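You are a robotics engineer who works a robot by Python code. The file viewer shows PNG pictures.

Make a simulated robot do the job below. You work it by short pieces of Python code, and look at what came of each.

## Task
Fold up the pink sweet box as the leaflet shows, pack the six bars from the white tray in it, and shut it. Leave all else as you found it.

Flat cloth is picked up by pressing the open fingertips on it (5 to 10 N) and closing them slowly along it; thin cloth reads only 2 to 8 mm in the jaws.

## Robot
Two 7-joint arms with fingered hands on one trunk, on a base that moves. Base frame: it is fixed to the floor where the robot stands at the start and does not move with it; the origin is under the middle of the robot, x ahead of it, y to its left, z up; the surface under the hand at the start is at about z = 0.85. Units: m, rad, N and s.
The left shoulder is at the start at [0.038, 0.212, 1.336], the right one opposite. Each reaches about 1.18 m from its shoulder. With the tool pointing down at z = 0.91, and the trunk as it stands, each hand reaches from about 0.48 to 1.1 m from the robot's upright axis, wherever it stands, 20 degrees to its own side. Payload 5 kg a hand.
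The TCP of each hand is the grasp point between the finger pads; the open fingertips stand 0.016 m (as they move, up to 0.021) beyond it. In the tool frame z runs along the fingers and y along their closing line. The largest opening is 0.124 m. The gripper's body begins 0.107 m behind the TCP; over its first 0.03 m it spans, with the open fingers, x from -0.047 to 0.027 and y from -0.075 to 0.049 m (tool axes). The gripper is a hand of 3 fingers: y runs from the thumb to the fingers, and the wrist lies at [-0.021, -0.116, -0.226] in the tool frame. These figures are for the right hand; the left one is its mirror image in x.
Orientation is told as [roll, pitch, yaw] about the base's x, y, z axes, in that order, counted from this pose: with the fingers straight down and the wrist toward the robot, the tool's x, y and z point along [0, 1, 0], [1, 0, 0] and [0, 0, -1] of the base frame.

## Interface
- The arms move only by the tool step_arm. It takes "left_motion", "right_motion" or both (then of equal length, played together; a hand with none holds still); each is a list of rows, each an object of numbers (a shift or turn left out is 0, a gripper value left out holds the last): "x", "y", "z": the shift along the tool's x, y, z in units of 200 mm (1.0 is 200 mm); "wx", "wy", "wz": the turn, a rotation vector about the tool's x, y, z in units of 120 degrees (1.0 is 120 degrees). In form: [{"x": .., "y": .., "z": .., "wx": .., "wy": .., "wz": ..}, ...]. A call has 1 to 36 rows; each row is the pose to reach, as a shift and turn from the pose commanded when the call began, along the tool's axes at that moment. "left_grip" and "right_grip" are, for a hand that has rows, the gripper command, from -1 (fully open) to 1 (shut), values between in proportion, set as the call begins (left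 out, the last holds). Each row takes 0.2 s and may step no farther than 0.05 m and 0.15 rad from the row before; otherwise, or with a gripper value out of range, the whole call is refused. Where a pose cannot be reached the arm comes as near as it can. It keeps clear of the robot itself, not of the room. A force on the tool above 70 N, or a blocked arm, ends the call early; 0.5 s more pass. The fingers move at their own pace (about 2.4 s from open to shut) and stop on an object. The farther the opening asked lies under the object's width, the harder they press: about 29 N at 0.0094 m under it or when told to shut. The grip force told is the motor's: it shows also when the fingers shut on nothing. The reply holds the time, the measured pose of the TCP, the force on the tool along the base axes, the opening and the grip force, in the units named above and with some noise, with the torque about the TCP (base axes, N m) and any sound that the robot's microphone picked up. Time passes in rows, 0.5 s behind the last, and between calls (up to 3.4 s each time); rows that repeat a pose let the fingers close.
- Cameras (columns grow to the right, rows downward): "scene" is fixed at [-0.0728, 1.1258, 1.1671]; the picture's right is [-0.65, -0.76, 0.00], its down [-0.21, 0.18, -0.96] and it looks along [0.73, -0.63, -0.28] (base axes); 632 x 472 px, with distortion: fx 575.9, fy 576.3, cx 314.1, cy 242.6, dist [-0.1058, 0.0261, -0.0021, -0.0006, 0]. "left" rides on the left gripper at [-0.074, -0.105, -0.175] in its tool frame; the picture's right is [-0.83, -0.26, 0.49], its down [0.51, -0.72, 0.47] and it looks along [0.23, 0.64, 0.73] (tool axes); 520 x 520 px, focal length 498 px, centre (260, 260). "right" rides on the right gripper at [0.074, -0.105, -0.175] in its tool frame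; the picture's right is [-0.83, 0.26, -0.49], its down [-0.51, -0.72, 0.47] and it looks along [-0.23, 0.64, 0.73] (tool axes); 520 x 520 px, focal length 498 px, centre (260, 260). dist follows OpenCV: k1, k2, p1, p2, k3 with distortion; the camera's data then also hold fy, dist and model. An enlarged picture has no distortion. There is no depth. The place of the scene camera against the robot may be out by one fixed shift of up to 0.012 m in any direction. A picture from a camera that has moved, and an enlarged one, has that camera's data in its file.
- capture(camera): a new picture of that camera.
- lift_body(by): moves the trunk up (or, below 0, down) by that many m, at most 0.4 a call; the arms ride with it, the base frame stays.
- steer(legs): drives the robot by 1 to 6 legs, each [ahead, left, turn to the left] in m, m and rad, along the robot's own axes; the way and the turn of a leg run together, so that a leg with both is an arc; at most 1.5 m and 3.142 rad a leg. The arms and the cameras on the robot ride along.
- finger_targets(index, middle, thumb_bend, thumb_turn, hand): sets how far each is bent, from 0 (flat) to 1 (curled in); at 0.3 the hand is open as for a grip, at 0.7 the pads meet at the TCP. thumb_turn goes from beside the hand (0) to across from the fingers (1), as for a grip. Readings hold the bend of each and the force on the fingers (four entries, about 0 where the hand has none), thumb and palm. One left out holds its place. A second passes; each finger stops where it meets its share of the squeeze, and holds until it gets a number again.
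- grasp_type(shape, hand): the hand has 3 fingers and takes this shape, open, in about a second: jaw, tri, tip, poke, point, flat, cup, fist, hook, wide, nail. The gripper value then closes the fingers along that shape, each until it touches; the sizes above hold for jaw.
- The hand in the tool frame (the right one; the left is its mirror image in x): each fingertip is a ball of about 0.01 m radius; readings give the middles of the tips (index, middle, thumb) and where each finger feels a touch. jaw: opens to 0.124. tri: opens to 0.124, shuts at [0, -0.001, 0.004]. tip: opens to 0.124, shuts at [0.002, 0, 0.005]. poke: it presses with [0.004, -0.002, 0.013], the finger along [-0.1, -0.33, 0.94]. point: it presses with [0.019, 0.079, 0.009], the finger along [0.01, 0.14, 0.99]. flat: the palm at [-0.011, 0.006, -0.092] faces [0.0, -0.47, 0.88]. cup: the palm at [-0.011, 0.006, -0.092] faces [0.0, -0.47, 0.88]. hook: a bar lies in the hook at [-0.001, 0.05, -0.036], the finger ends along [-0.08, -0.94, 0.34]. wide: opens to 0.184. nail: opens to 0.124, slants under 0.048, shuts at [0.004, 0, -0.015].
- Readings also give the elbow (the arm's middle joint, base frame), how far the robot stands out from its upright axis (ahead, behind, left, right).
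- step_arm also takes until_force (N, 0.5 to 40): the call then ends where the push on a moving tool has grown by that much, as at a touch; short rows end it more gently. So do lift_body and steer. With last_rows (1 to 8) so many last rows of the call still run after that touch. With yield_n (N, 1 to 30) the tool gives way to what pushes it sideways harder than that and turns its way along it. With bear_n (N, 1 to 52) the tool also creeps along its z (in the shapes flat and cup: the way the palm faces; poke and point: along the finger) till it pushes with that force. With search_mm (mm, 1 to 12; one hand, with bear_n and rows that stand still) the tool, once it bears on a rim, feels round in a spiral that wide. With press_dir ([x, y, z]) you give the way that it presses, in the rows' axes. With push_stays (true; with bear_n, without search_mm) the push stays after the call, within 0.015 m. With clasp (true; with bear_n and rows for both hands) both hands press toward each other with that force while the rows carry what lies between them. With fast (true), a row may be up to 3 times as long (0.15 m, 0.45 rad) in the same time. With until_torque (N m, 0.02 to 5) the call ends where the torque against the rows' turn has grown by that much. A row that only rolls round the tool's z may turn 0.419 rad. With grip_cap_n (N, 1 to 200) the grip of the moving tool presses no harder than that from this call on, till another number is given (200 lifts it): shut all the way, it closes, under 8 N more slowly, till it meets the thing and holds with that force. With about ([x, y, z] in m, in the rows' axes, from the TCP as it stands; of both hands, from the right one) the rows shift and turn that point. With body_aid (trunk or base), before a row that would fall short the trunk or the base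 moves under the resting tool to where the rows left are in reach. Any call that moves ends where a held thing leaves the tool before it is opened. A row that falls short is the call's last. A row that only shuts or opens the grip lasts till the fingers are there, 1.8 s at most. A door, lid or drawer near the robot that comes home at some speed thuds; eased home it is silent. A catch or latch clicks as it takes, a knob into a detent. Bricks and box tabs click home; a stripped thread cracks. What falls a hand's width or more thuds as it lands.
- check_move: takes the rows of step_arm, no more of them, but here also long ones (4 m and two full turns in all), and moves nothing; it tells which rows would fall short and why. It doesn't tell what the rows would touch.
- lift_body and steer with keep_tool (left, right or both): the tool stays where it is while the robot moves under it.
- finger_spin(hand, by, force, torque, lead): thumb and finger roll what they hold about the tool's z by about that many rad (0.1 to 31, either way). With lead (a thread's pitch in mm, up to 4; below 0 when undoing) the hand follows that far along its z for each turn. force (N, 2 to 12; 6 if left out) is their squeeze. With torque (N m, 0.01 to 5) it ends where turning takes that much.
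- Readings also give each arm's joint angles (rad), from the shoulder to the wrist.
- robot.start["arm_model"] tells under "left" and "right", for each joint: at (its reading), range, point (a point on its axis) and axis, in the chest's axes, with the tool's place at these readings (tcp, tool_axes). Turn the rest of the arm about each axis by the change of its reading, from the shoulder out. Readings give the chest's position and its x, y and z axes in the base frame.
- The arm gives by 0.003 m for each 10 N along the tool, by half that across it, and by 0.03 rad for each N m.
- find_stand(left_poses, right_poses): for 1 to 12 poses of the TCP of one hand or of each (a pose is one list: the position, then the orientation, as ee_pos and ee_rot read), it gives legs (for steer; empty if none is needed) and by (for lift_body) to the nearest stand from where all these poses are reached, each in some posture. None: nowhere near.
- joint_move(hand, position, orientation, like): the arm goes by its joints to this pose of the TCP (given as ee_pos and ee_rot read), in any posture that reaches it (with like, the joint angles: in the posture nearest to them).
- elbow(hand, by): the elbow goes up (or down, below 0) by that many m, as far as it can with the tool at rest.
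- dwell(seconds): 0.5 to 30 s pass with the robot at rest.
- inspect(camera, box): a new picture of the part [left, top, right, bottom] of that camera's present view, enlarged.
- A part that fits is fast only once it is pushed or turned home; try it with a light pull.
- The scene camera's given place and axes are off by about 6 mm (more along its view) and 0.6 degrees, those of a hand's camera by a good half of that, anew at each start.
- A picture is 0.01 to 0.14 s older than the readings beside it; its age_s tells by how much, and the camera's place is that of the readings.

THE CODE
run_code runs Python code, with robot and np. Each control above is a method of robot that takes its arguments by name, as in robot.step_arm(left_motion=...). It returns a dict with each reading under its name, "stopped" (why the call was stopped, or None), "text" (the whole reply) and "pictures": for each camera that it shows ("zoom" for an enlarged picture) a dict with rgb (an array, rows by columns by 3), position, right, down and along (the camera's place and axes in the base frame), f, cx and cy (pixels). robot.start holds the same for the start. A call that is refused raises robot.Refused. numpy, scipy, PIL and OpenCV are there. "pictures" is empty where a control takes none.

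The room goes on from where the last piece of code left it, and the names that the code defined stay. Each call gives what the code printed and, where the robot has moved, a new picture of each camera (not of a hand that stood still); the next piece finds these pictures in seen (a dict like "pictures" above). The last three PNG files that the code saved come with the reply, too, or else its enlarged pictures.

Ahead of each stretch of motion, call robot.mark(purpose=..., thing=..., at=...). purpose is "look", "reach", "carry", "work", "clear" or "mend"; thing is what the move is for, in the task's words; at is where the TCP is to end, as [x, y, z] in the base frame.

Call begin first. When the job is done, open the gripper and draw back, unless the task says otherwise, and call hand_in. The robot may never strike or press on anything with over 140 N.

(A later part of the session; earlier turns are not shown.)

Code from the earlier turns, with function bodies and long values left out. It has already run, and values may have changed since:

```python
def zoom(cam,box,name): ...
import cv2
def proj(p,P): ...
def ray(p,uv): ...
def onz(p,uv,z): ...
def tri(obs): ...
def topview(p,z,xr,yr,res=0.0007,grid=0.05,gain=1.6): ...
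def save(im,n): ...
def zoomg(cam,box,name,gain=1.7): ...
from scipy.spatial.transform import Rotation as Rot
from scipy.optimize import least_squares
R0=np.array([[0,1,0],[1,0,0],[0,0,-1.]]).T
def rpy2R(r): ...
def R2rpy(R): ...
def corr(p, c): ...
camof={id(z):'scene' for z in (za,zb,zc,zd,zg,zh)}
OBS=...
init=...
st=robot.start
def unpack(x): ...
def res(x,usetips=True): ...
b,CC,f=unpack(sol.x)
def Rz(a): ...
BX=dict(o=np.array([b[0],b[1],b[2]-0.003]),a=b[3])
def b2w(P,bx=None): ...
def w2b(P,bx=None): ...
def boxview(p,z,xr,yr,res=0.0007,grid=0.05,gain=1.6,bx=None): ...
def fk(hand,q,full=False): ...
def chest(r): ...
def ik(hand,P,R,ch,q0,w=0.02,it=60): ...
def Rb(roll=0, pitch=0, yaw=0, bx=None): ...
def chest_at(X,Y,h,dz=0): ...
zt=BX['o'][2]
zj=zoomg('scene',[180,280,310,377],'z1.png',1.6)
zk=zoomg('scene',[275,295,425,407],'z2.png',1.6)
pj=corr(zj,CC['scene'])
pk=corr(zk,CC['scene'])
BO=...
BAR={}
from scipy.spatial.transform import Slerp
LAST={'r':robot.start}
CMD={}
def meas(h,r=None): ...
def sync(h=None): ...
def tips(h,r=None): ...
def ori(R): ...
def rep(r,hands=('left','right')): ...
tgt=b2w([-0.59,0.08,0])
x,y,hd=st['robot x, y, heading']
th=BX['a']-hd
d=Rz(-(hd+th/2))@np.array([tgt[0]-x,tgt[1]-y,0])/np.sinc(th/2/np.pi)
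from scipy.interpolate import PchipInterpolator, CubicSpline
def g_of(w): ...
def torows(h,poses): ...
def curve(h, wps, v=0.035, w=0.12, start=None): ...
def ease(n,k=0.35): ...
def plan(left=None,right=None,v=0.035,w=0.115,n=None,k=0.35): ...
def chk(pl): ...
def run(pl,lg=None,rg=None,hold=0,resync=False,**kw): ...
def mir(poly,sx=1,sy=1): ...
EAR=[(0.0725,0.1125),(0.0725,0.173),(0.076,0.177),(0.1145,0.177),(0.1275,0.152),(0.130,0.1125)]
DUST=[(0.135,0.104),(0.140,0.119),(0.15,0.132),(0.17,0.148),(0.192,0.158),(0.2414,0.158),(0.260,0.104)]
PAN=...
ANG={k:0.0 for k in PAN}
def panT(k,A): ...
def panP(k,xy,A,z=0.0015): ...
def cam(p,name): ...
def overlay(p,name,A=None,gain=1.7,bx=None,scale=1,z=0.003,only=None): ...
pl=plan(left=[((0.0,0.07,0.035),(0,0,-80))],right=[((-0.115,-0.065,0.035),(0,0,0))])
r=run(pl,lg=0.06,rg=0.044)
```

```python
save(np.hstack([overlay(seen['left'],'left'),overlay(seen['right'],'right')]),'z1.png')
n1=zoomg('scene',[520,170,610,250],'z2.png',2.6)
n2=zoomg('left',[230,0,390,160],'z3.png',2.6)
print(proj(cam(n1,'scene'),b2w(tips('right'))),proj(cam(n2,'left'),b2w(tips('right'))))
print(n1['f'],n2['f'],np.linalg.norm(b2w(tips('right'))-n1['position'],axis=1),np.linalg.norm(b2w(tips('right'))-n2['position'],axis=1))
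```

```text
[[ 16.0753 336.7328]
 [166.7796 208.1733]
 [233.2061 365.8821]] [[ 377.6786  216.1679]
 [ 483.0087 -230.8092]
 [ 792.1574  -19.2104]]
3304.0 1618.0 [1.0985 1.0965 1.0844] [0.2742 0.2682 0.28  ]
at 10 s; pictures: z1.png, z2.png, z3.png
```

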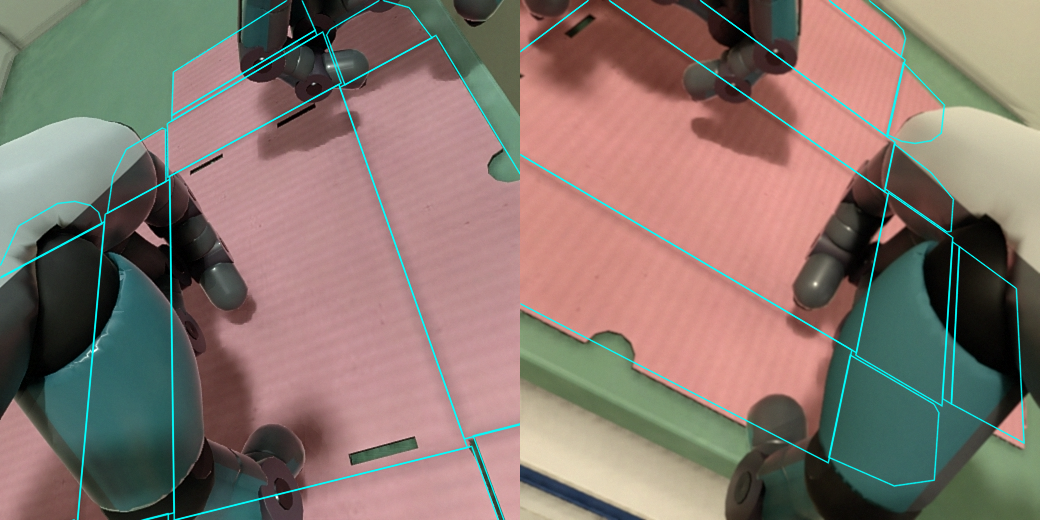

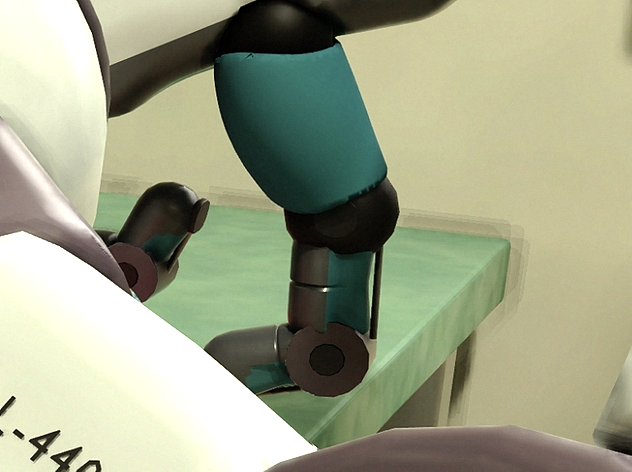

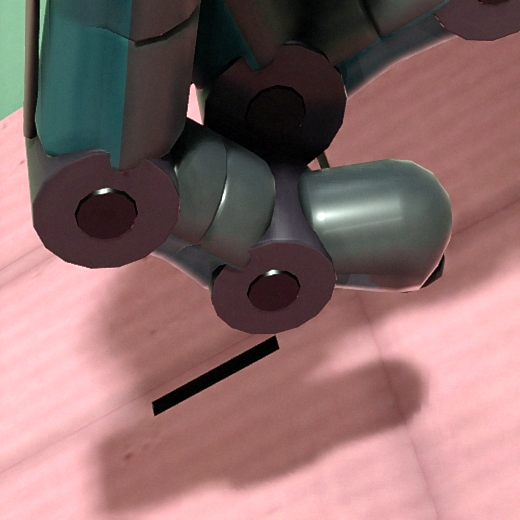

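```python
m1=zoomg('left',[330,380,520,520],'z1.png',2.2)
m2=zoomg('left',[160,50,330,220],'z2.png',2.2)
m3=zoomg('right',[0,280,240,520],'z3.png',2.0)
```

```text
at 10 s; pictures: z1.png, z2.png, z3.png
```

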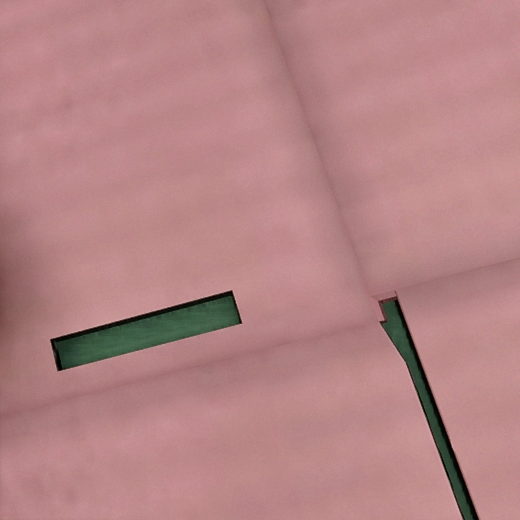

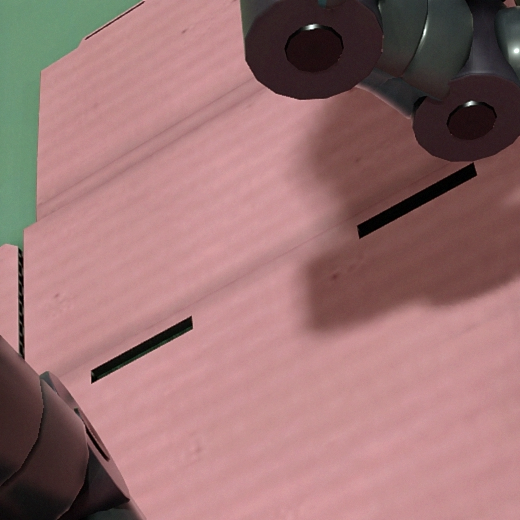

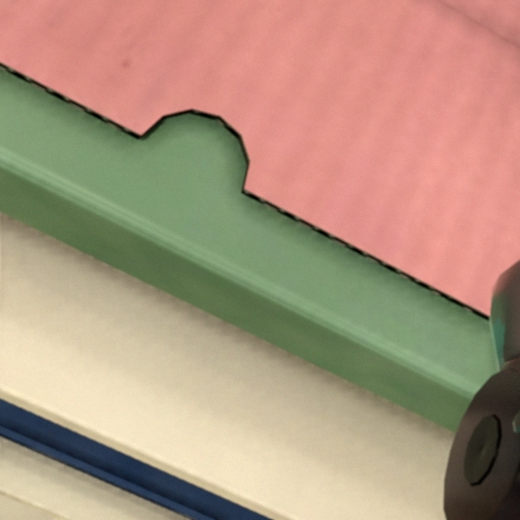

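```python
camof.update({id(m1):'left',id(m2):'left',id(m3):'right'})
OBS+=[('S',-1,1,m1,(146,331)),('S',1,-1,m2,(142,349.5)),('S',-1,-1,m2,(417,200)),('G',1,-1,m2,(41,71)),('F',1,-1,m2,(24,229)),
('N',-1,1,m3,(142,134)),('N',-1,-1,m3,(246,189))]
names=sorted(set(o[0] for o in OBS)); init['N']=(0.1325,0.011)
x0=np.r_[0.51,0.28,0.853,0.23,np.zeros(18),np.concatenate([init[n] for n in names])]
sol=least_squares(res,x0,x_scale=0.01,loss='soft_l1')
b,CC,f=unpack(sol.x)
print(b,np.degrees(b[3])); print(CC); print(f); print(np.round(sol.fun[2*len(OBS)-14:2*len(OBS)+6],1))
BX=dict(o=np.array([b[0],b[1],b[2]-0.003]),a=b[3]); zt=BX['o'][2]
q=cam(m1,'left'); print([w2b(onz(q,uv,b[2]))[:2] for uv in[(50,340),(232,291),(241,323),(58,371),(376,297),(397,291),(380,323)]])
q=cam(m3,'right'); print([w2b(onz(q,uv,zt))[:2] for uv in[(0,157),(400,357),(0,168),(400,368)]])
save(np.hstack([overlay(seen['left'],'left'),overlay(seen['right'],'right')]),'z1.png')
print(tips('right'),tips('left'))
```

```text
[0.5116 0.2759 0.8531 0.242 ] 13.864443187929995
{'scene': array([-0.    ,  0.0039, -0.0022, -0.0022, -0.004 ,  0.0029]), 'left': array([ 0.0007, -0.    , -0.002 ,  0.0009, -0.0009,  0.0022]), 'right': array([-0.0027, -0.0008,  0.0001, -0.    , -0.0004, -0.0042])}
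{'A': array([0.2413, 0.158 ]), 'B': array([0.192 , 0.1579]), 'C': array([0.267 , 0.1049]), 'D': array([0.1274, 0.1518]), 'D2': array([0.1275, 0.1511]), 'E': array([0.1142, 0.1766]), 'E2': array([0.1143, 0.177 ]), 'F': array([0.0706, 0.1787]), 'G': array([0.0634, 0.2459]), 'N': array([0.1347, 0.0111]), 'S': array([0.0366, 0.109 ]), 'W': array([0.1323, 0.1128])}
[-0.3 -0.  -0.1  0.2  0.7  0.1 -0.1 -0.3 -0.4 -0.3 -0.3  0.3  0.1 -0.4  0.3  0.1  0.3  0.5  0.6 -0.4]
[array([-0.0216,  0.1068]), array([-0.0506,  0.1067]), array([-0.0505,  0.1113]), array([-0.0218,  0.1114]), array([-0.0696,  0.1124]), array([-0.0725,  0.1124]), array([-0.0689,  0.1158])]
[array([-0.1492,  0.0299]), array([-0.1496, -0.0533]), array([-0.1509,  0.0288]), array([-0.1515, -0.0541])]
[[-0.0815 -0.0627  0.0512]
 [-0.1182 -0.08    0.0938]
 [-0.1462 -0.0635  0.0515]] [[ 0.006   0.0305  0.0402]
 [ 0.0117  0.0743  0.0938]
 [-0.0065  0.1087  0.043 ]]
at 10 s; pictures: z1.png
```

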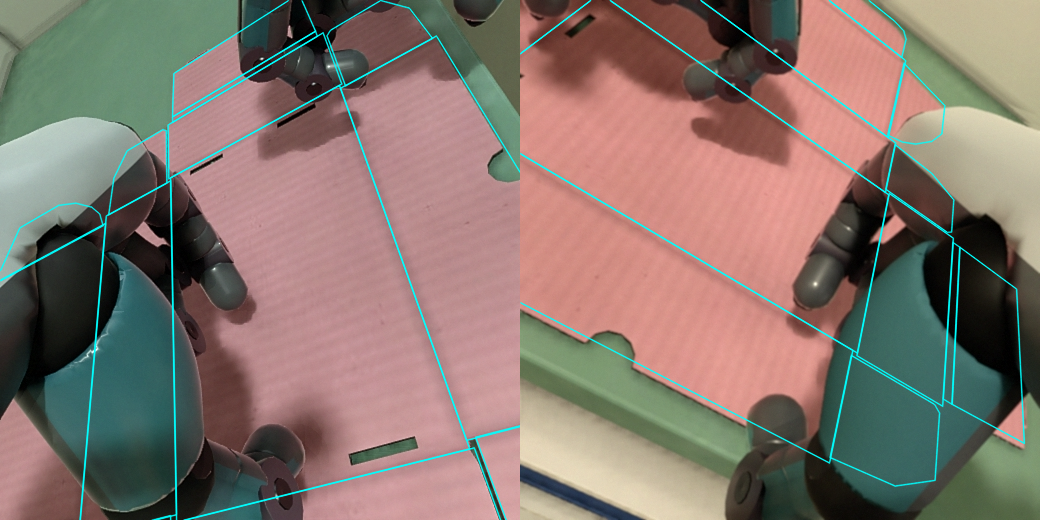

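```python
def tipoff(h,i,r=None): return np.array((r or LAST['r'])[h+'_fingertips'][i])
def at_tip(off,Pb,o):
    R=Rb(*o) if np.shape(o)==(3,) else o
    return (w2b(b2w(Pb)-R@np.asarray(off)),R)
TH_R=tipoff('right',2)
robot.mark(purpose='reach',thing='pink sweet box, floor and front wall',at=list(b2w([-0.115,-0.065,0.0])))
pl=plan(left=[((0.0,0.065,0.0135),(-2,0,-80))],right=[at_tip(TH_R,(-0.1475,-0.065,0.016),(0,-4.5,0))],v=0.012)
r=run(pl)
print(tips('left'),tips('right'))
robot.mark(purpose='work',thing='pink sweet box, hold the floor panel down',at=list(b2w([0,0.065,0.009])))
r=run({'left':[CMD['left']]*5},bear_n=12,push_stays=True)
print(tips('left'),r['left_fingertips'])
```

```text
t 11.2 stopped: None | []
  left P [0.0008 0.0642 0.0142] rpy [ -1.7  -0.2 -80.1] F [ 0.1 -0.3  0. ] open 0.0601 gf 0.1 ff [0.0, 0.0, 0.1, 0.1, 0.0, 0.0] elbow [-0.32  0.47  0.1 ]
  right P [-0.1141 -0.0673  0.0027] rpy [-0.1 -4.4  0.1] F [ 0.2 -0.   0. ] open 0.0435 gf 0.0 ff [0.0, 0.1, 0.1, 0.0, 0.0, 0.0] elbow [-0.6  -0.29  0.03]
   ["left joints allow a turn about the tool's z of: [2.967, -1.92]", "right joints allow a turn about the tool's z of: [0.873, -5.061]"]
[[ 0.0061  0.0263  0.0189]
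 [ 0.0118  0.0718  0.0711]
 [-0.0065  0.1046  0.0192]] [[-0.0831 -0.0639  0.0203]
 [-0.1228 -0.0812  0.0601]
 [-0.1476 -0.0647  0.0158]]
t 12.6 stopped: None | []
  left P [0.0002 0.0628 0.0098] rpy [ -1.3  -0.2 -80.2] F [-0.9  0.7 13.3] open 0.0599 gf 0.0 ff [0.1, 0.0, 0.0, 0.0, 13.6, 0.1] elbow [-0.32  0.46  0.1 ]
   ["left joints allow a turn about the tool's z of: [2.967, -1.92]"]
[[ 0.0054  0.0249  0.0142]
 [ 0.0111  0.07    0.0667]
 [-0.0074  0.1029  0.016 ]] [[-0.0013, 0.0383, -0.0035], [0.012, -0.0039, -0.057], [-0.0006, -0.0407, -0.0071]]
at 13 s; pictures: scene, right, left
```

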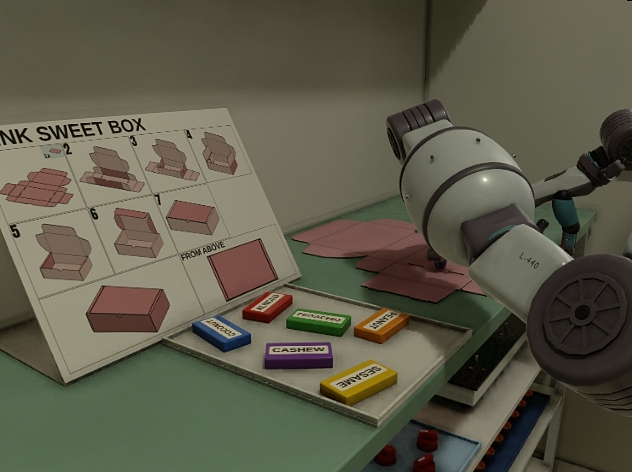

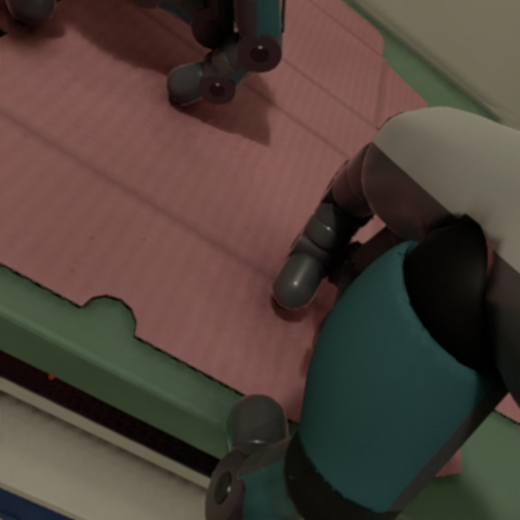

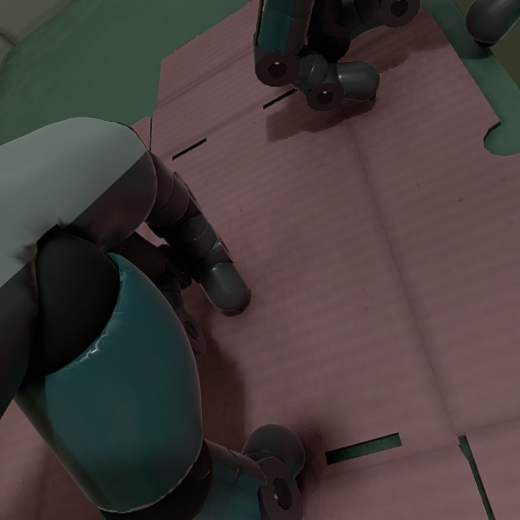

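```python
n0=zoomg('left',[420,0,520,100],'z1.png',2.8)
robot.mark(purpose='work',thing='front wall, nail under its edge',at=list(b2w([-0.103,-0.067,0.0])))
P,R=CMD['right']; ex=Rz(BX['a'])[:,0]; ey=Rz(BX['a'])[:,1]; ez=np.array([0,0,1.])
ps_=[(P-0.002*ez,R)]*4+[(P-0.002*ez+ex*d,R) for d in np.linspace(0.002,0.009,4)]
r=run({'right':ps_},bear_n=3)
print(tips('right'),r['right_fingertips'],[ (k,v) for k,v in r.items() if 'touch' in k])
n1=zoomg('left',[420,0,520,100],'z2.png',2.8)
n2=zoomg('right',[190,340,340,490],'z3.png',2.2)
```

```text
t 14.5 stopped: None | []
  right P [-0.1066 -0.0665 -0.0037] rpy [ 0.1 -4.2  0.1] F [-2.5  0.1  2.1] open 0.0443 gf 0.1 ff [0.1, 0.1, 0.1, 0.0, 3.9, 0.1] elbow [-0.59 -0.29  0.03]
   ["right joints allow a turn about the tool's z of: [0.873, -5.061]"]
[[-0.0755 -0.0631  0.0139]
 [-0.1151 -0.0805  0.0537]
 [-0.1401 -0.064   0.0095]] [[0.0034, 0.0323, -0.0152], [-0.0139, -0.0043, -0.0579], [0.0026, -0.0324, -0.0156]] [('left_touch', [None, None, [0.004, -0.0386, 0.0073]]), ('right_touch', [None, None, [0.0, -0.0292, -0.0067]])]
at 14 s; pictures: scene, right, z1.png, z2.png, z3.png
```

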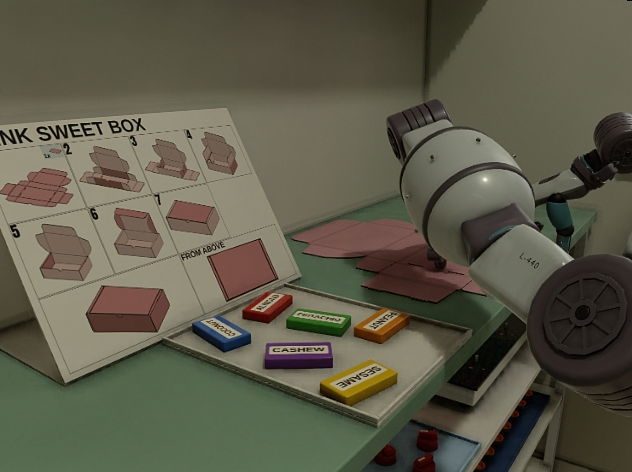

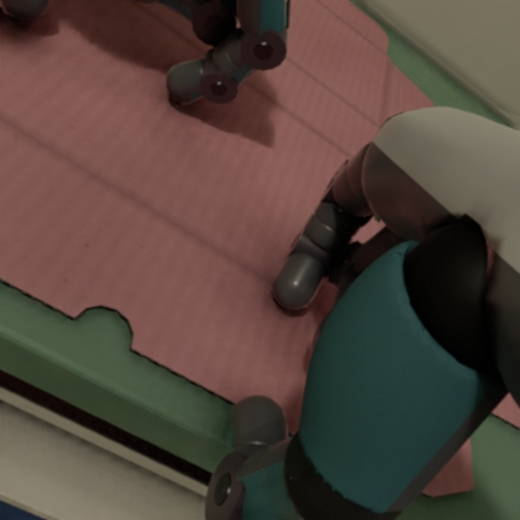

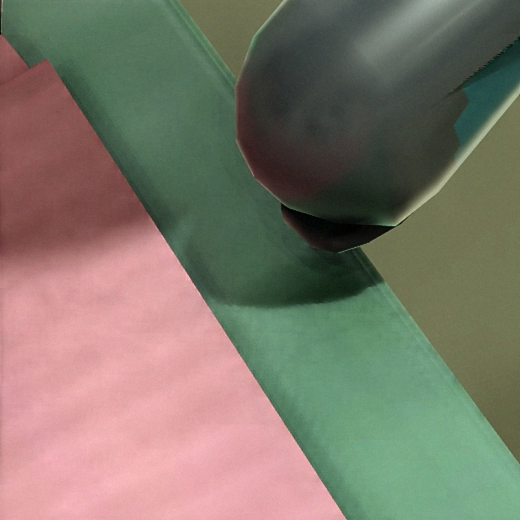

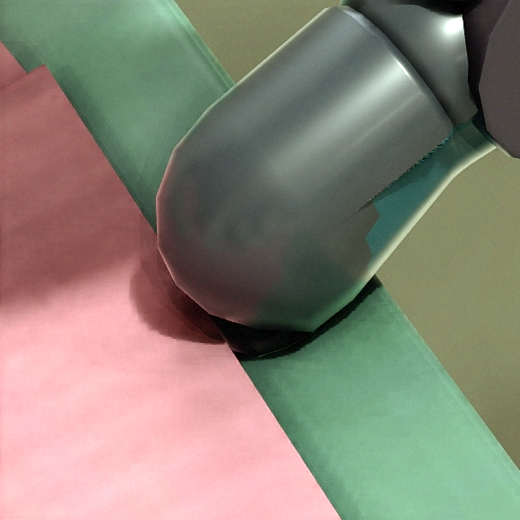

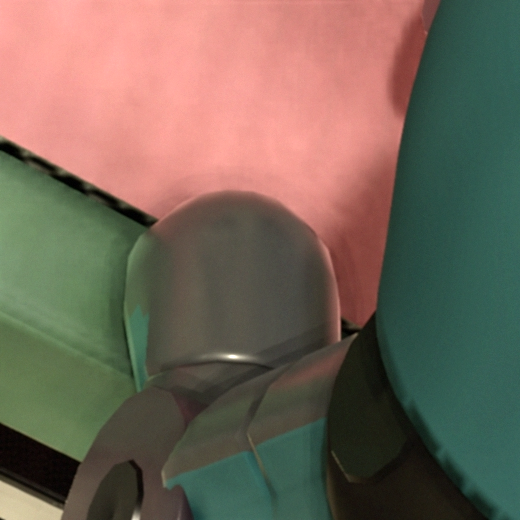

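```python
P,R=CMD['right']
r=run({'right':[(P+ex*d,R) for d in (0.0015,0.003,0.003)]},bear_n=3)
print(tips('right'),r['right_fingertips'],[ (k,v) for k,v in r.items() if 'touch' in k]); print(tips('left'))
n2=zoomg('left',[420,0,520,100],'z2.png',2.8)
n3=zoomg('right',[130,320,330,520],'z3.png',2.2)
```

```text
t 15.2 stopped: None | []
  right P [-0.1037 -0.0662 -0.0029] rpy [ 0.2 -4.2  0.1] F [-2.1 -0.6  1.2] open 0.0456 gf 0.0 ff [0.9, 0.0, 0.1, 0.0, 3.4, 0.0] elbow [-0.59 -0.29  0.03]
   ["right joints allow a turn about the tool's z of: [0.873, -5.061]"]
[[-0.0727 -0.0628  0.0147]
 [-0.1123 -0.0803  0.0545]
 [-0.1389 -0.0629  0.0114]] [[0.0034, 0.0323, -0.0152], [-0.0139, -0.0043, -0.0579], [0.0034, -0.034, -0.0168]] [('left_touch', [None, None, [0.0038, -0.0387, 0.0067]]), ('right_touch', [[0.0073, 0.0279, -0.0035], None, [-0.001, -0.0275, -0.006]])]
[[ 0.0059  0.0248  0.0146]
 [ 0.0115  0.0699  0.0671]
 [-0.0076  0.1034  0.0151]]
at 15 s; pictures: scene, right, z2.png, z3.png
```

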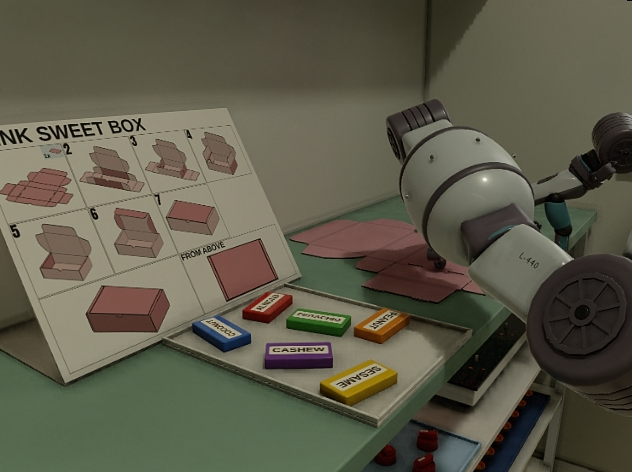

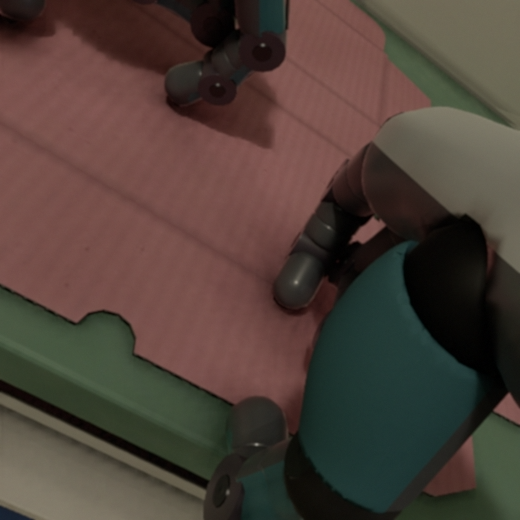

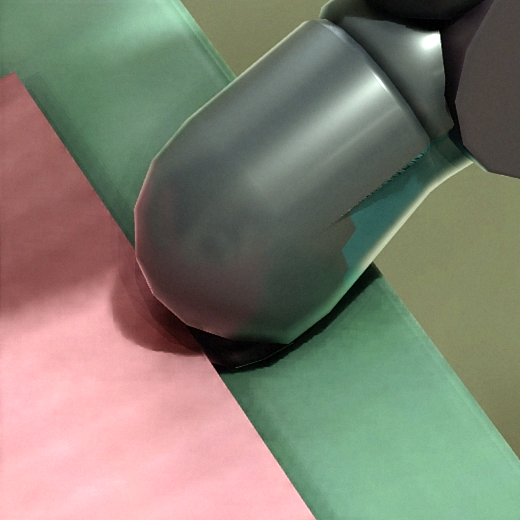

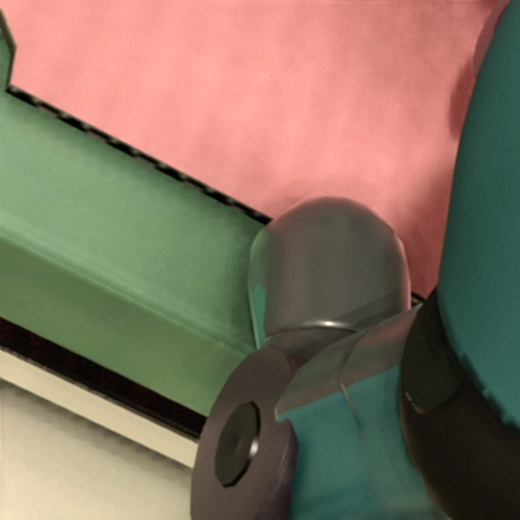

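```python
P,R=CMD['right']; ARC0=(P.copy(),R.copy())
def arcF(th): 
    t=np.radians(th); rr=0.0655-0.002*min(th/30,1)
    return (ARC0[0]+ex*(0.0655-rr*np.cos(t))+ez*(rr*np.sin(t)+0.001),ARC0[1])
robot.mark(purpose='work',thing='front wall, fold up',at=list(arcF(22)[0]))
r=run({'right':[arcF(t) for t in (2,5,10,16,22)]})
print(tips('right'),r['right_fingertips'],[ (k,v) for k,v in r.items() if 'touch' in k]); print(tips('left'))
```

```text
t 17.3 stopped: None | []
  right P [-0.0959 -0.0677  0.0208] rpy [-0.1 -4.4  0. ] F [-0.5 -0.2  0.5] open 0.0447 gf 0.2 ff [0.1, 0.1, 0.0, 0.0, 0.1, 0.1] elbow [-0.57 -0.29  0.03]
   ["right joints allow a turn about the tool's z of: [1.745, -4.887]"]
[[-0.0648 -0.0643  0.0385]
 [-0.1046 -0.0815  0.0782]
 [-0.1296 -0.0646  0.0351]] [[0.0034, 0.0323, -0.0152], [-0.0139, -0.0043, -0.0579], [0.0031, -0.0325, -0.0168]] [('left_touch', [None, None, [0.0036, -0.0388, 0.0072]])]
[[ 0.0058  0.0252  0.0143]
 [ 0.0115  0.0703  0.0668]
 [-0.0072  0.1035  0.0161]]
at 17 s; pictures: scene, right
```

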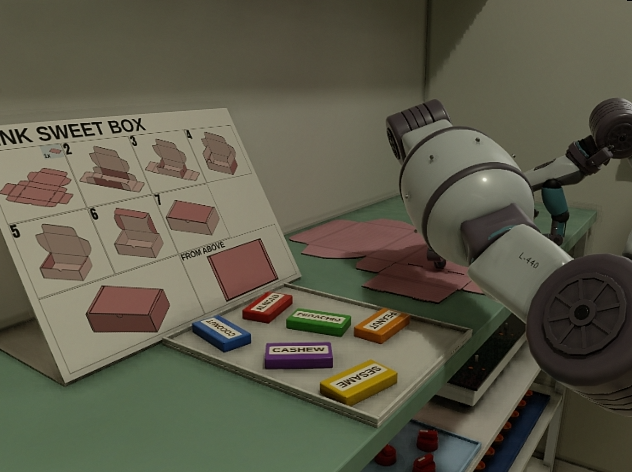

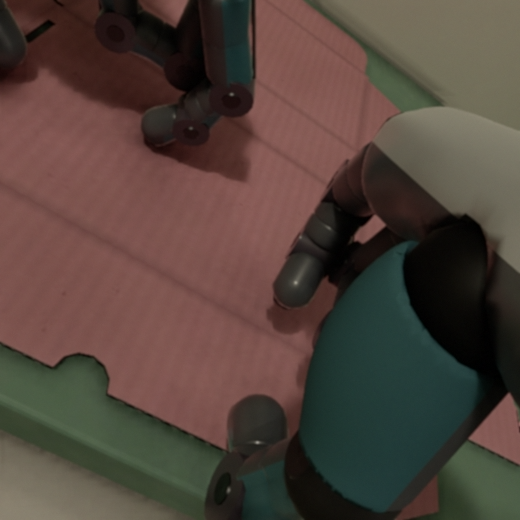

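```python
pl_=robot.capture(camera='left')['pictures']['left']
save(np.hstack([overlay(pl_,'left'),overlay(seen['right'],'right')]),'z1.png')
save(boxview(cam(seen['scene'],'scene'),0.003,(-0.2,0.38),(-0.3,0.33),res=0.0008),'z2.png')
n3=zoomg('left',[400,0,520,120],'z3.png',2.5)
```

```text
at 17 s; pictures: z1.png, z2.png, z3.png
```

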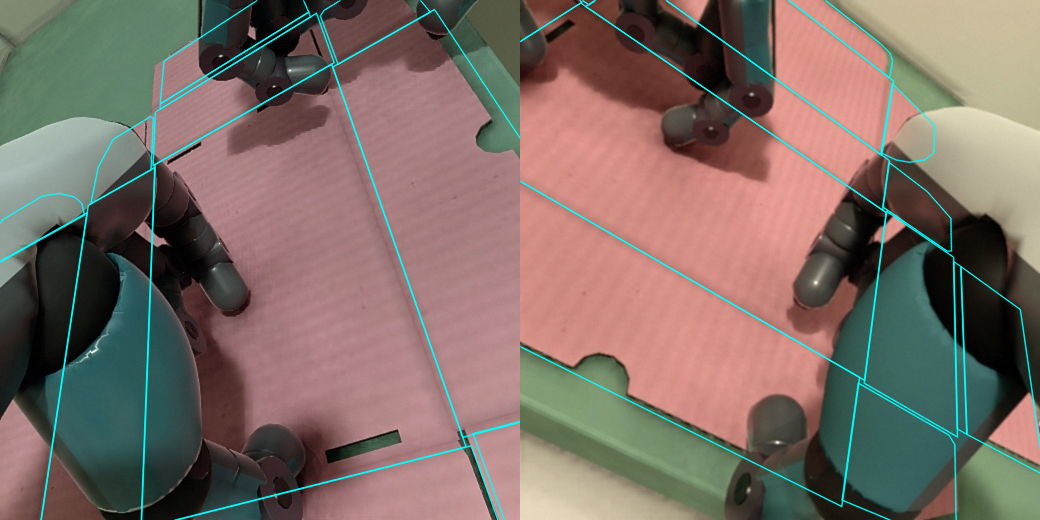

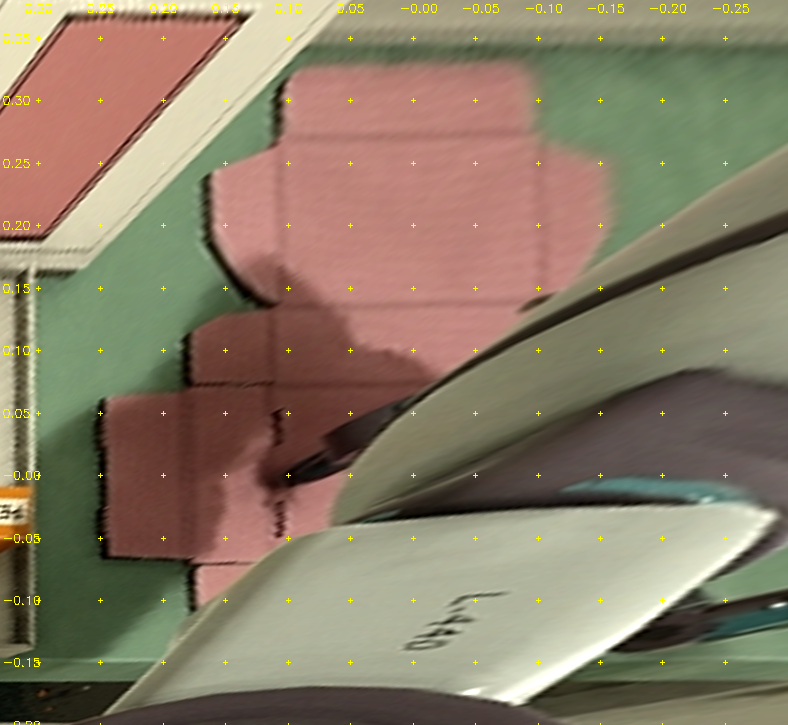

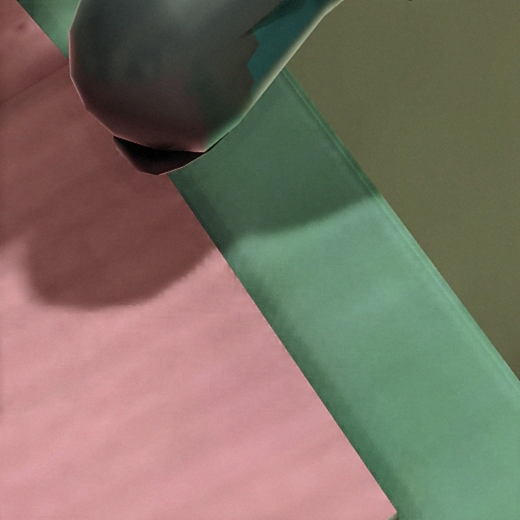

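```python
from scipy.ndimage import map_coordinates, gaussian_filter
from matplotlib.path import Path as MPath
```

```text
Traceback (most recent call last):
  File "code24", line 3, in <module>
    from matplotlib.path import Path as MPath
ModuleNotFoundError: No module named 'matplotlib'
at 17 s; pictures: none, as the robot has not moved
```

```python
from scipy.ndimage import map_coordinates, gaussian_filter
TB=dict(o=BX['o'].copy(),a=BX['a'])     # fixed working frame stays BX; the box's own pose in it is BP=(x,y,yaw deg)
BP=np.array([0.003,0.003,1.7])
def bxof(bp): return dict(o=b2w([bp[0],bp[1],0]),a=BX['a']+np.radians(bp[2]))
def B(P,bp=None):
    bp=BP if bp is None else bp; return np.asarray(P,float)@Rz(np.radians(bp[2])).T+np.array([bp[0],bp[1],0])
def Binv(P,bp=None):
    bp=BP if bp is None else bp; return (np.asarray(P,float)-np.array([bp[0],bp[1],0]))@Rz(np.radians(bp[2]))
def ov(p,name,A=None,bp=None,**k): return overlay(p,name,A,bx=bxof(BP if bp is None else bp),**k)
def fitpts(obs,free,A=None,bp=None,verbose=True):
    # obs: (picture,camname,panel,(x,y) flat,z side,uv)
    A=dict(A or ANG); bp=np.array(BP if bp is None else bp,float)
    def st_(x):
        A2=dict(A); b2=bp.copy()
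        for n,v in zip(free,x):
            if n in('x','y','a'): b2['xya'.index(n)]=v*(0.001 if n!='a' else 1)
            else: A2[n]=v
        return A2,b2
    def rs(x):
        A2,b2=st_(x); o=[]
        for p,cn,k,xy,z,uv in obs:
            q=cam(p,cn); W=b2w(B(panP(k,xy,A2,z)[0],b2)); d=(W-q['position'])@q['along']
            o+=list((proj(q,W)-uv)*d/q['f']*1000)
        return np.array(o)
    x0=[bp['xya'.index(n)]*(1000 if n!='a' else 1) if n in('x','y','a') else A[n] for n in free]
    s=least_squares(rs,x0,loss='soft_l1'); A2,b2=st_(s.x)
    if verbose: print('fit',{n:round(v,1) for n,v in zip(free,s.x)},'res mm',np.round(s.fun,1))
    return A2,b2
m1=zoomg('left',[310,380,490,520],'z1.png',2.2)
m2=zoomg('left',[130,20,300,190],'z2.png',2.2)
m3=zoomg('right',[0,280,240,520],'z3.png',2.0)
```

```text
at 17 s; pictures: z1.png, z2.png, z3.png
```

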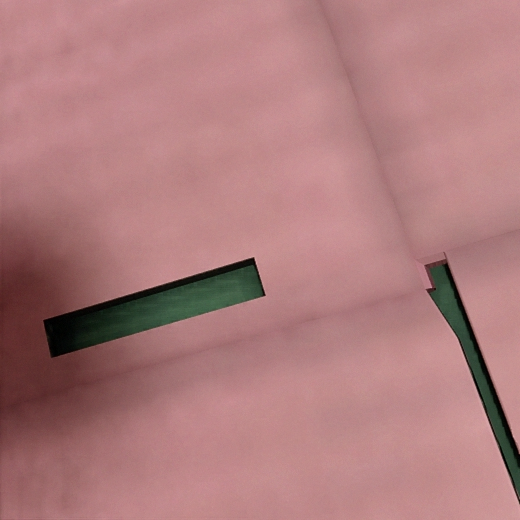

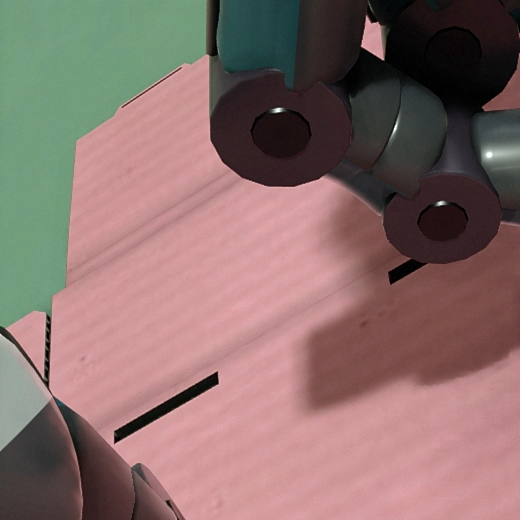

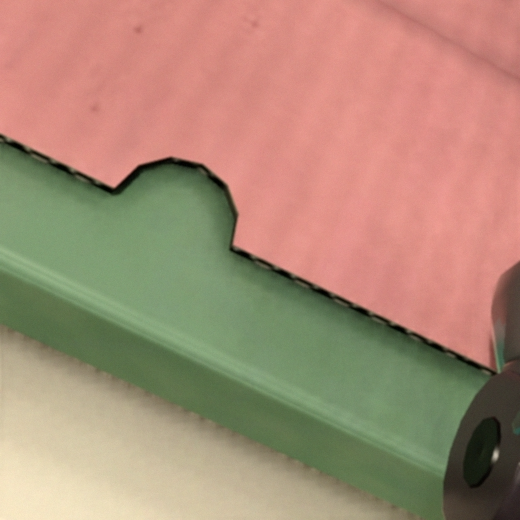

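```python
A_,BP=fitpts([(m1,'left','base',(-.0366,.109),.003,(153.5,308)),(m2,'left','base',(.0366,-.109),.003,(166.5,408)),(m2,'left','innerR',(.0634,-.246),.003,(77,141)),(m2,'left','sideR',(.0706,-.1787),.003,(53,297))],['x','y','a'])
q=cam(m3,'right'); print([Binv(w2b(onz(q,uv,zt+0.003)))[:2] for uv in[(114,187),(235,245),(490,367)]])
# left: roll about the thumb's contact so that the index bears too
robot.mark(purpose='mend',thing='pink sweet box, hold the floor panel with two tips',at=list(CMD['left'][0]))
P,R=CMD['left']; c0=b2w(tips('left')[2]-[0,0,0.014])
def rot_about(pose,c,axis,deg):
    Q=Rot.from_rotvec(np.asarray(axis)*np.radians(deg)).as_matrix(); return (c+Q@(pose[0]-c),Q@pose[1])
r=run({'left':[rot_about((P,R),c0,ex,a) for a in(0.7,1.4,2.0,2.0,2.0)]},bear_n=20,push_stays=True)
print(tips('left'),r['left_touch'])
```

```text
fit {'x': np.float64(4.1), 'y': np.float64(-0.8), 'a': np.float64(1.1)} res mm [-0.1 -0.1 -0.   0.2  0.1  0.3  0.1 -0.2]
[array([-0.1343,  0.0128]), array([-0.1344, -0.0095]), array([-0.1344, -0.0613])]
t 18.8 stopped: None | []
  left P [0.0022 0.0634 0.0102] rpy [  0.3  -0.3 -80. ] F [ 0.6  0.2 19.5] open 0.0599 gf 0.0 ff [6.8, 0.0, 0.0, 0.0, 12.6, 0.0] elbow [-0.31  0.46  0.1 ]
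   ["left joints allow a turn about the tool's z of: [2.967, -1.92]"]
[[ 0.0081  0.0247  0.0155]
 [ 0.0131  0.069   0.0673]
 [-0.0057  0.1036  0.0168]] [[-0.0048, 0.0392, 0.0062], None, [0.0045, -0.0394, 0.0066]]
at 19 s; pictures: scene
```

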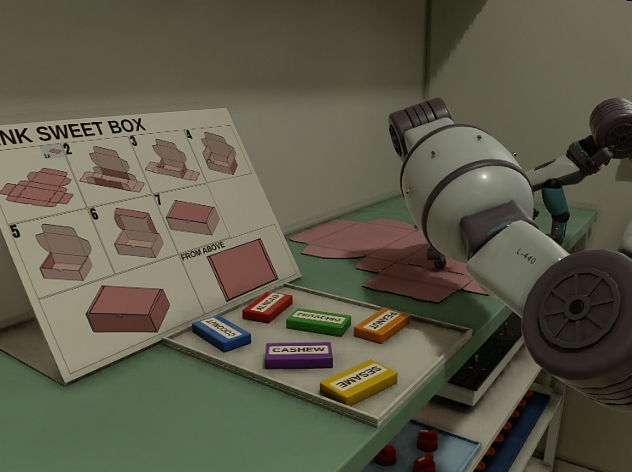

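```python
TH_R=tipoff('right',2); o=(0,-6,1)
robot.mark(purpose='reach',thing='front wall, its edge',at=list(b2w(at_tip(TH_R,(-0.138,-0.055,0.0115),o)[0])))
r=run(plan(right=[at_tip(TH_R,(-0.1405,-0.056,0.02),o),at_tip(TH_R,(-0.1405,-0.055,0.0113),o)],v=0.007))
print(tips('right'),r['right_touch'])
robot.mark(purpose='work',thing='front wall, nail against its edge',at=list(CMD['right'][0]))
P,R=CMD['right']; exb=Rz(np.radians(BP[2]))@ex
r=run({'right':[(P,R)]*6},bear_n=4,press_dir=[float(v) for v in R.T@exb])
print(tips('right'),r['right_fingertips'],r['right_touch'],tips('left'))
n2=zoomg('left',[420,0,520,100],'z2.png',2.8)
```

```text
t 20.3 stopped: None | []
  right P [-0.1052 -0.0587 -0.0021] rpy [-0.1 -6.1  0.9] F [-0.8 -0.5  3.6] open 0.0447 gf 0.1 ff [0.0, 0.0, 0.1, 0.1, 3.1, 0.1] elbow [-0.59 -0.29  0.03]
   ["right joints allow a turn about the tool's z of: [0.698, -5.061]"]
[[-0.0748 -0.0548  0.0165]
 [-0.1154 -0.0725  0.0551]
 [-0.1396 -0.0575  0.011 ]] [None, None, [0.0029, -0.0339, -0.0065]]
t 21.9 stopped: None | []
  right P [-0.1021 -0.0595 -0.0025] rpy [-0.1 -6.   0.9] F [-2.1  0.3  2.7] open 0.0444 gf 0.0 ff [0.0, 0.1, 0.0, 0.0, 3.6, 0.0] elbow [-0.59 -0.29  0.03]
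   ["right joints allow a turn about the tool's z of: [0.698, -5.061]"]
[[-0.0716 -0.0555  0.016 ]
 [-0.1122 -0.0733  0.0547]
 [-0.1362 -0.057   0.0105]] [[0.0034, 0.0323, -0.0152], [-0.0139, -0.0043, -0.0579], [0.003, -0.0325, -0.0165]] [None, None, [0.0007, -0.0319, -0.0047]] [[ 0.0088  0.0241  0.0153]
 [ 0.0126  0.0701  0.067 ]
 [-0.0064  0.1041  0.0161]]
at 22 s; pictures: scene, right, z2.png
```

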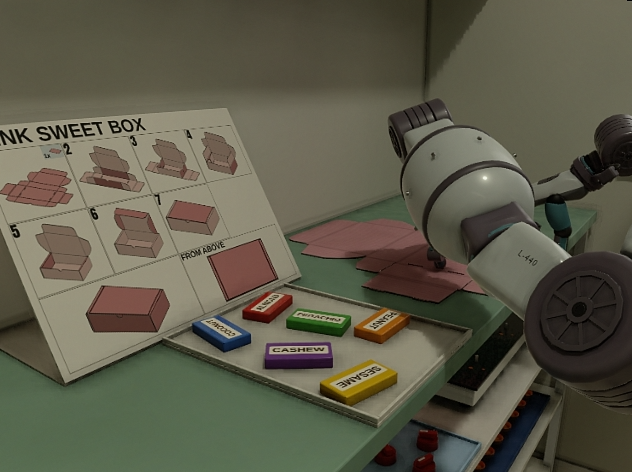

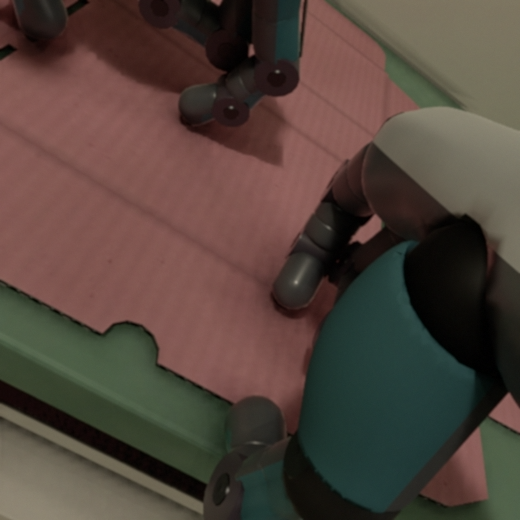

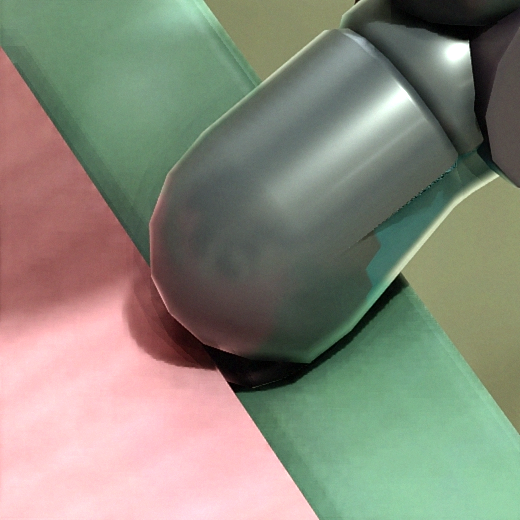

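```python
P,R=CMD['right']
r=run({'right':[(P+ez*d,R) for d in(0,0.0005,0.001,0.0013,0.0013,0.0013)]},bear_n=5,press_dir=[float(v) for v in R.T@exb])
print(tips('right'),r['right_fingertips'],r['right_touch'],tips('left'),r['left_finger forces'])
n2=zoomg('left',[420,0,520,100],'z2.png',2.8)
```

```text
t 23.3 stopped: None | []
  right P [-0.1016 -0.0593 -0.0022] rpy [-0.1 -6.1  0.9] F [-5.1 -0.8  0.5] open 0.0443 gf 0.1 ff [0.0, 0.0, 0.0, 0.0, 6.6, 0.0] elbow [-0.59 -0.29  0.03]
   ["right joints allow a turn about the tool's z of: [0.698, -5.061]"]
[[-0.0712 -0.0553  0.0164]
 [-0.1119 -0.0731  0.055 ]
 [-0.137  -0.0574  0.01  ]] [[0.0034, 0.0323, -0.0152], [-0.0139, -0.0043, -0.0579], [0.0024, -0.0338, -0.0159]] [None, None, [0.0, -0.029, -0.0051]] [[ 0.0087  0.0243  0.0152]
 [ 0.0125  0.0701  0.067 ]
 [-0.0054  0.1027  0.0167]] [10.5, 0.0, 0.1, 0.0, 9.0, 0.0]
at 23 s; pictures: scene, z2.png
```

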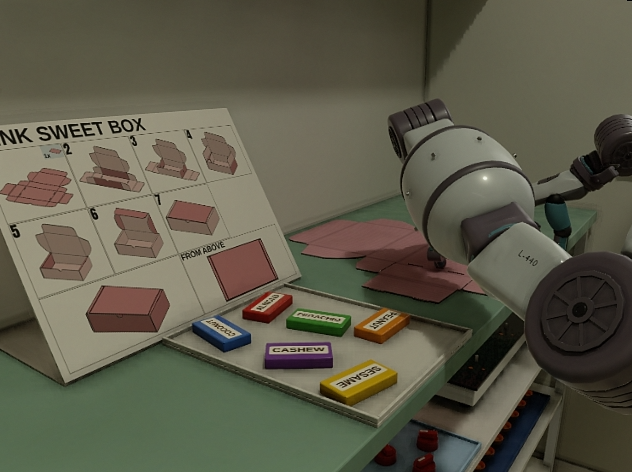

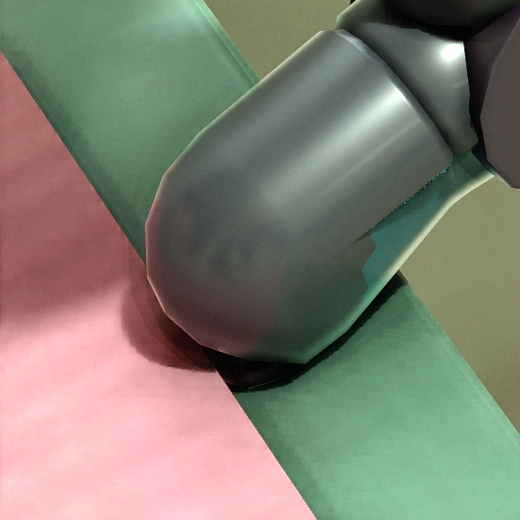

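```python
P,R=CMD['right']; ARC0=(P.copy(),R.copy())
def arcF(th,rr=0.0645): 
    t=np.radians(th); return (ARC0[0]+exb*(rr-rr*np.cos(t))+ez*(rr*np.sin(t)),ARC0[1])
robot.mark(purpose='work',thing='front wall, fold up',at=list(arcF(18)[0]))
r=run({'right':[arcF(t) for t in (1.5,4,8,13,18)]})
print(tips('right'),r['right_fingertips'],r['right_touch'],tips('left'),r['left_finger forces'])
n2=zoomg('left',[380,0,520,140],'z2.png',2.5)
```

```text
t 24.8 stopped: None | []
  right P [-0.0994 -0.0581  0.0171] rpy [-0.2 -6.3  0.9] F [0.2 0.  0.1] open 0.0447 gf 0.0 ff [0.0, 0.1, 0.0, 0.0, 0.0, 0.0] elbow [-0.58 -0.28  0.03]
   ["right joints allow a turn about the tool's z of: [0.873, -5.061]"]
Traceback (most recent call last):
  File "code29", line 7, in <module>
    print(tips('right'),r['right_fingertips'],r['right_touch'],tips('left'),r['left_finger forces'])
                                              ~^^^^^^^^^^^^^^^
KeyError: 'right_touch'
at 25 s; pictures: scene, right
```

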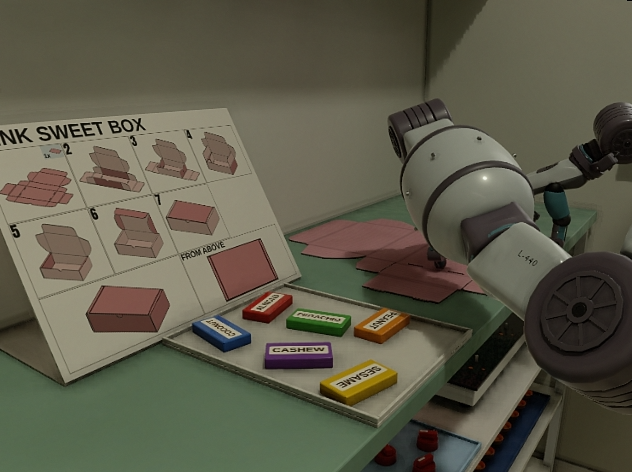

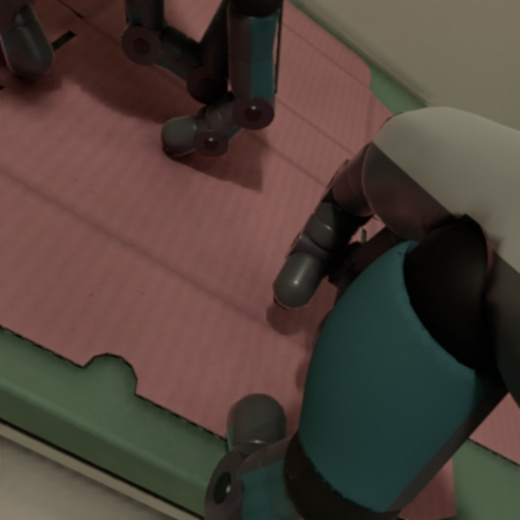

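```python
print(tips('right'),r['right_fingertips'])
n2=zoomg('left',[380,0,520,140],'z1.png',2.5)
m3=zoomg('right',[0,280,240,520],'z2.png',2.0)
m4=zoomg('scene',[440,255,520,315],'z3.png',2.0)
```

```text
[[-0.069  -0.0541  0.0358]
 [-0.1098 -0.0719  0.0743]
 [-0.1345 -0.0558  0.0299]] [[0.0034, 0.0323, -0.0152], [-0.0139, -0.0043, -0.0579], [0.0028, -0.0335, -0.0166]]
at 25 s; pictures: z1.png, z2.png, z3.png
```

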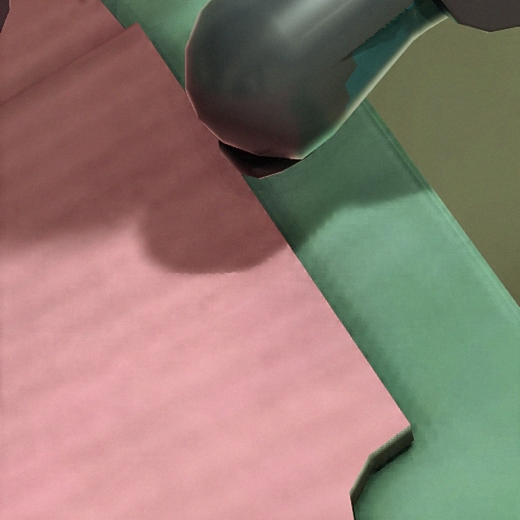

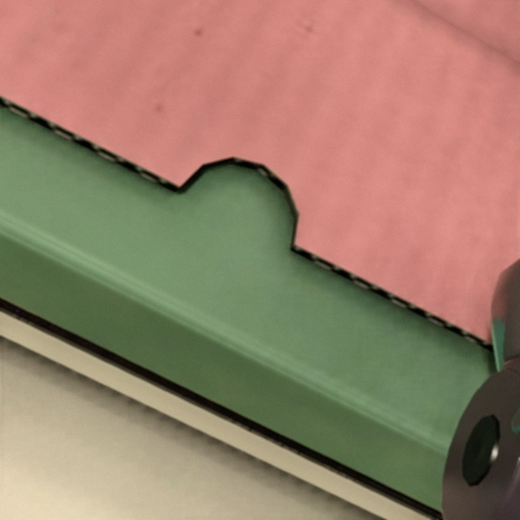

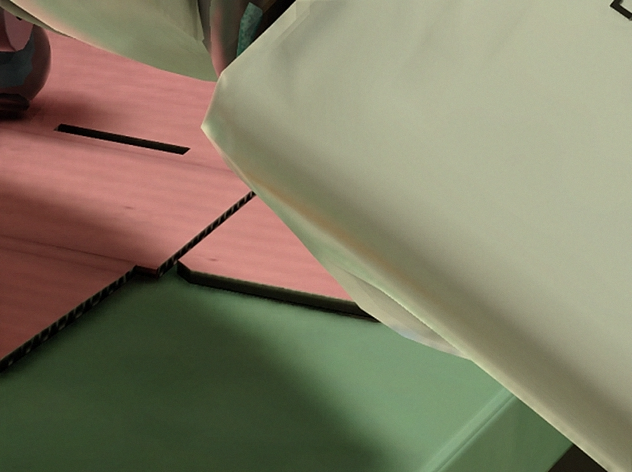

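```python
X,e=tri([(cam(n2,'left'),(412,425)),(cam(m3,'right'),(296,245))]); print(Binv(w2b(X)),e)
print('left now',Binv(w2b(onz(cam(n2,'left'),(412,425),zt+.003))),Binv(w2b(onz(cam(n2,'left'),(139,23),zt+.003))))
print('left before',Binv(w2b(onz(cam(n3,'left'),(397,515),zt+.003))))
print('right now',[Binv(w2b(onz(cam(m3,'right'),uv,zt+.003))) for uv in[(178,187),(296,245)]])
save(ov(m4,'scene',gain=2.5,only=['feL','sideL','front']),'z1.png')
m5=zoomg('scene',[455,275,495,305],'z2.png',3.0)
m1=zoomg('left',[310,380,490,520],'z3.png',2.2)
```

```text
[-0.1333 -0.0107  0.004 ] [np.float64(0.000824292570634896), np.float64(0.0008242925706349843)]
left now [-0.1331 -0.0125  0.003 ] [-0.1325 -0.1135  0.003 ]
left before [-0.1317 -0.0117  0.003 ]
right now [array([-0.1337,  0.0123,  0.003 ]), array([-0.1335, -0.0103,  0.003 ])]
at 25 s; pictures: z1.png, z2.png, z3.png
```

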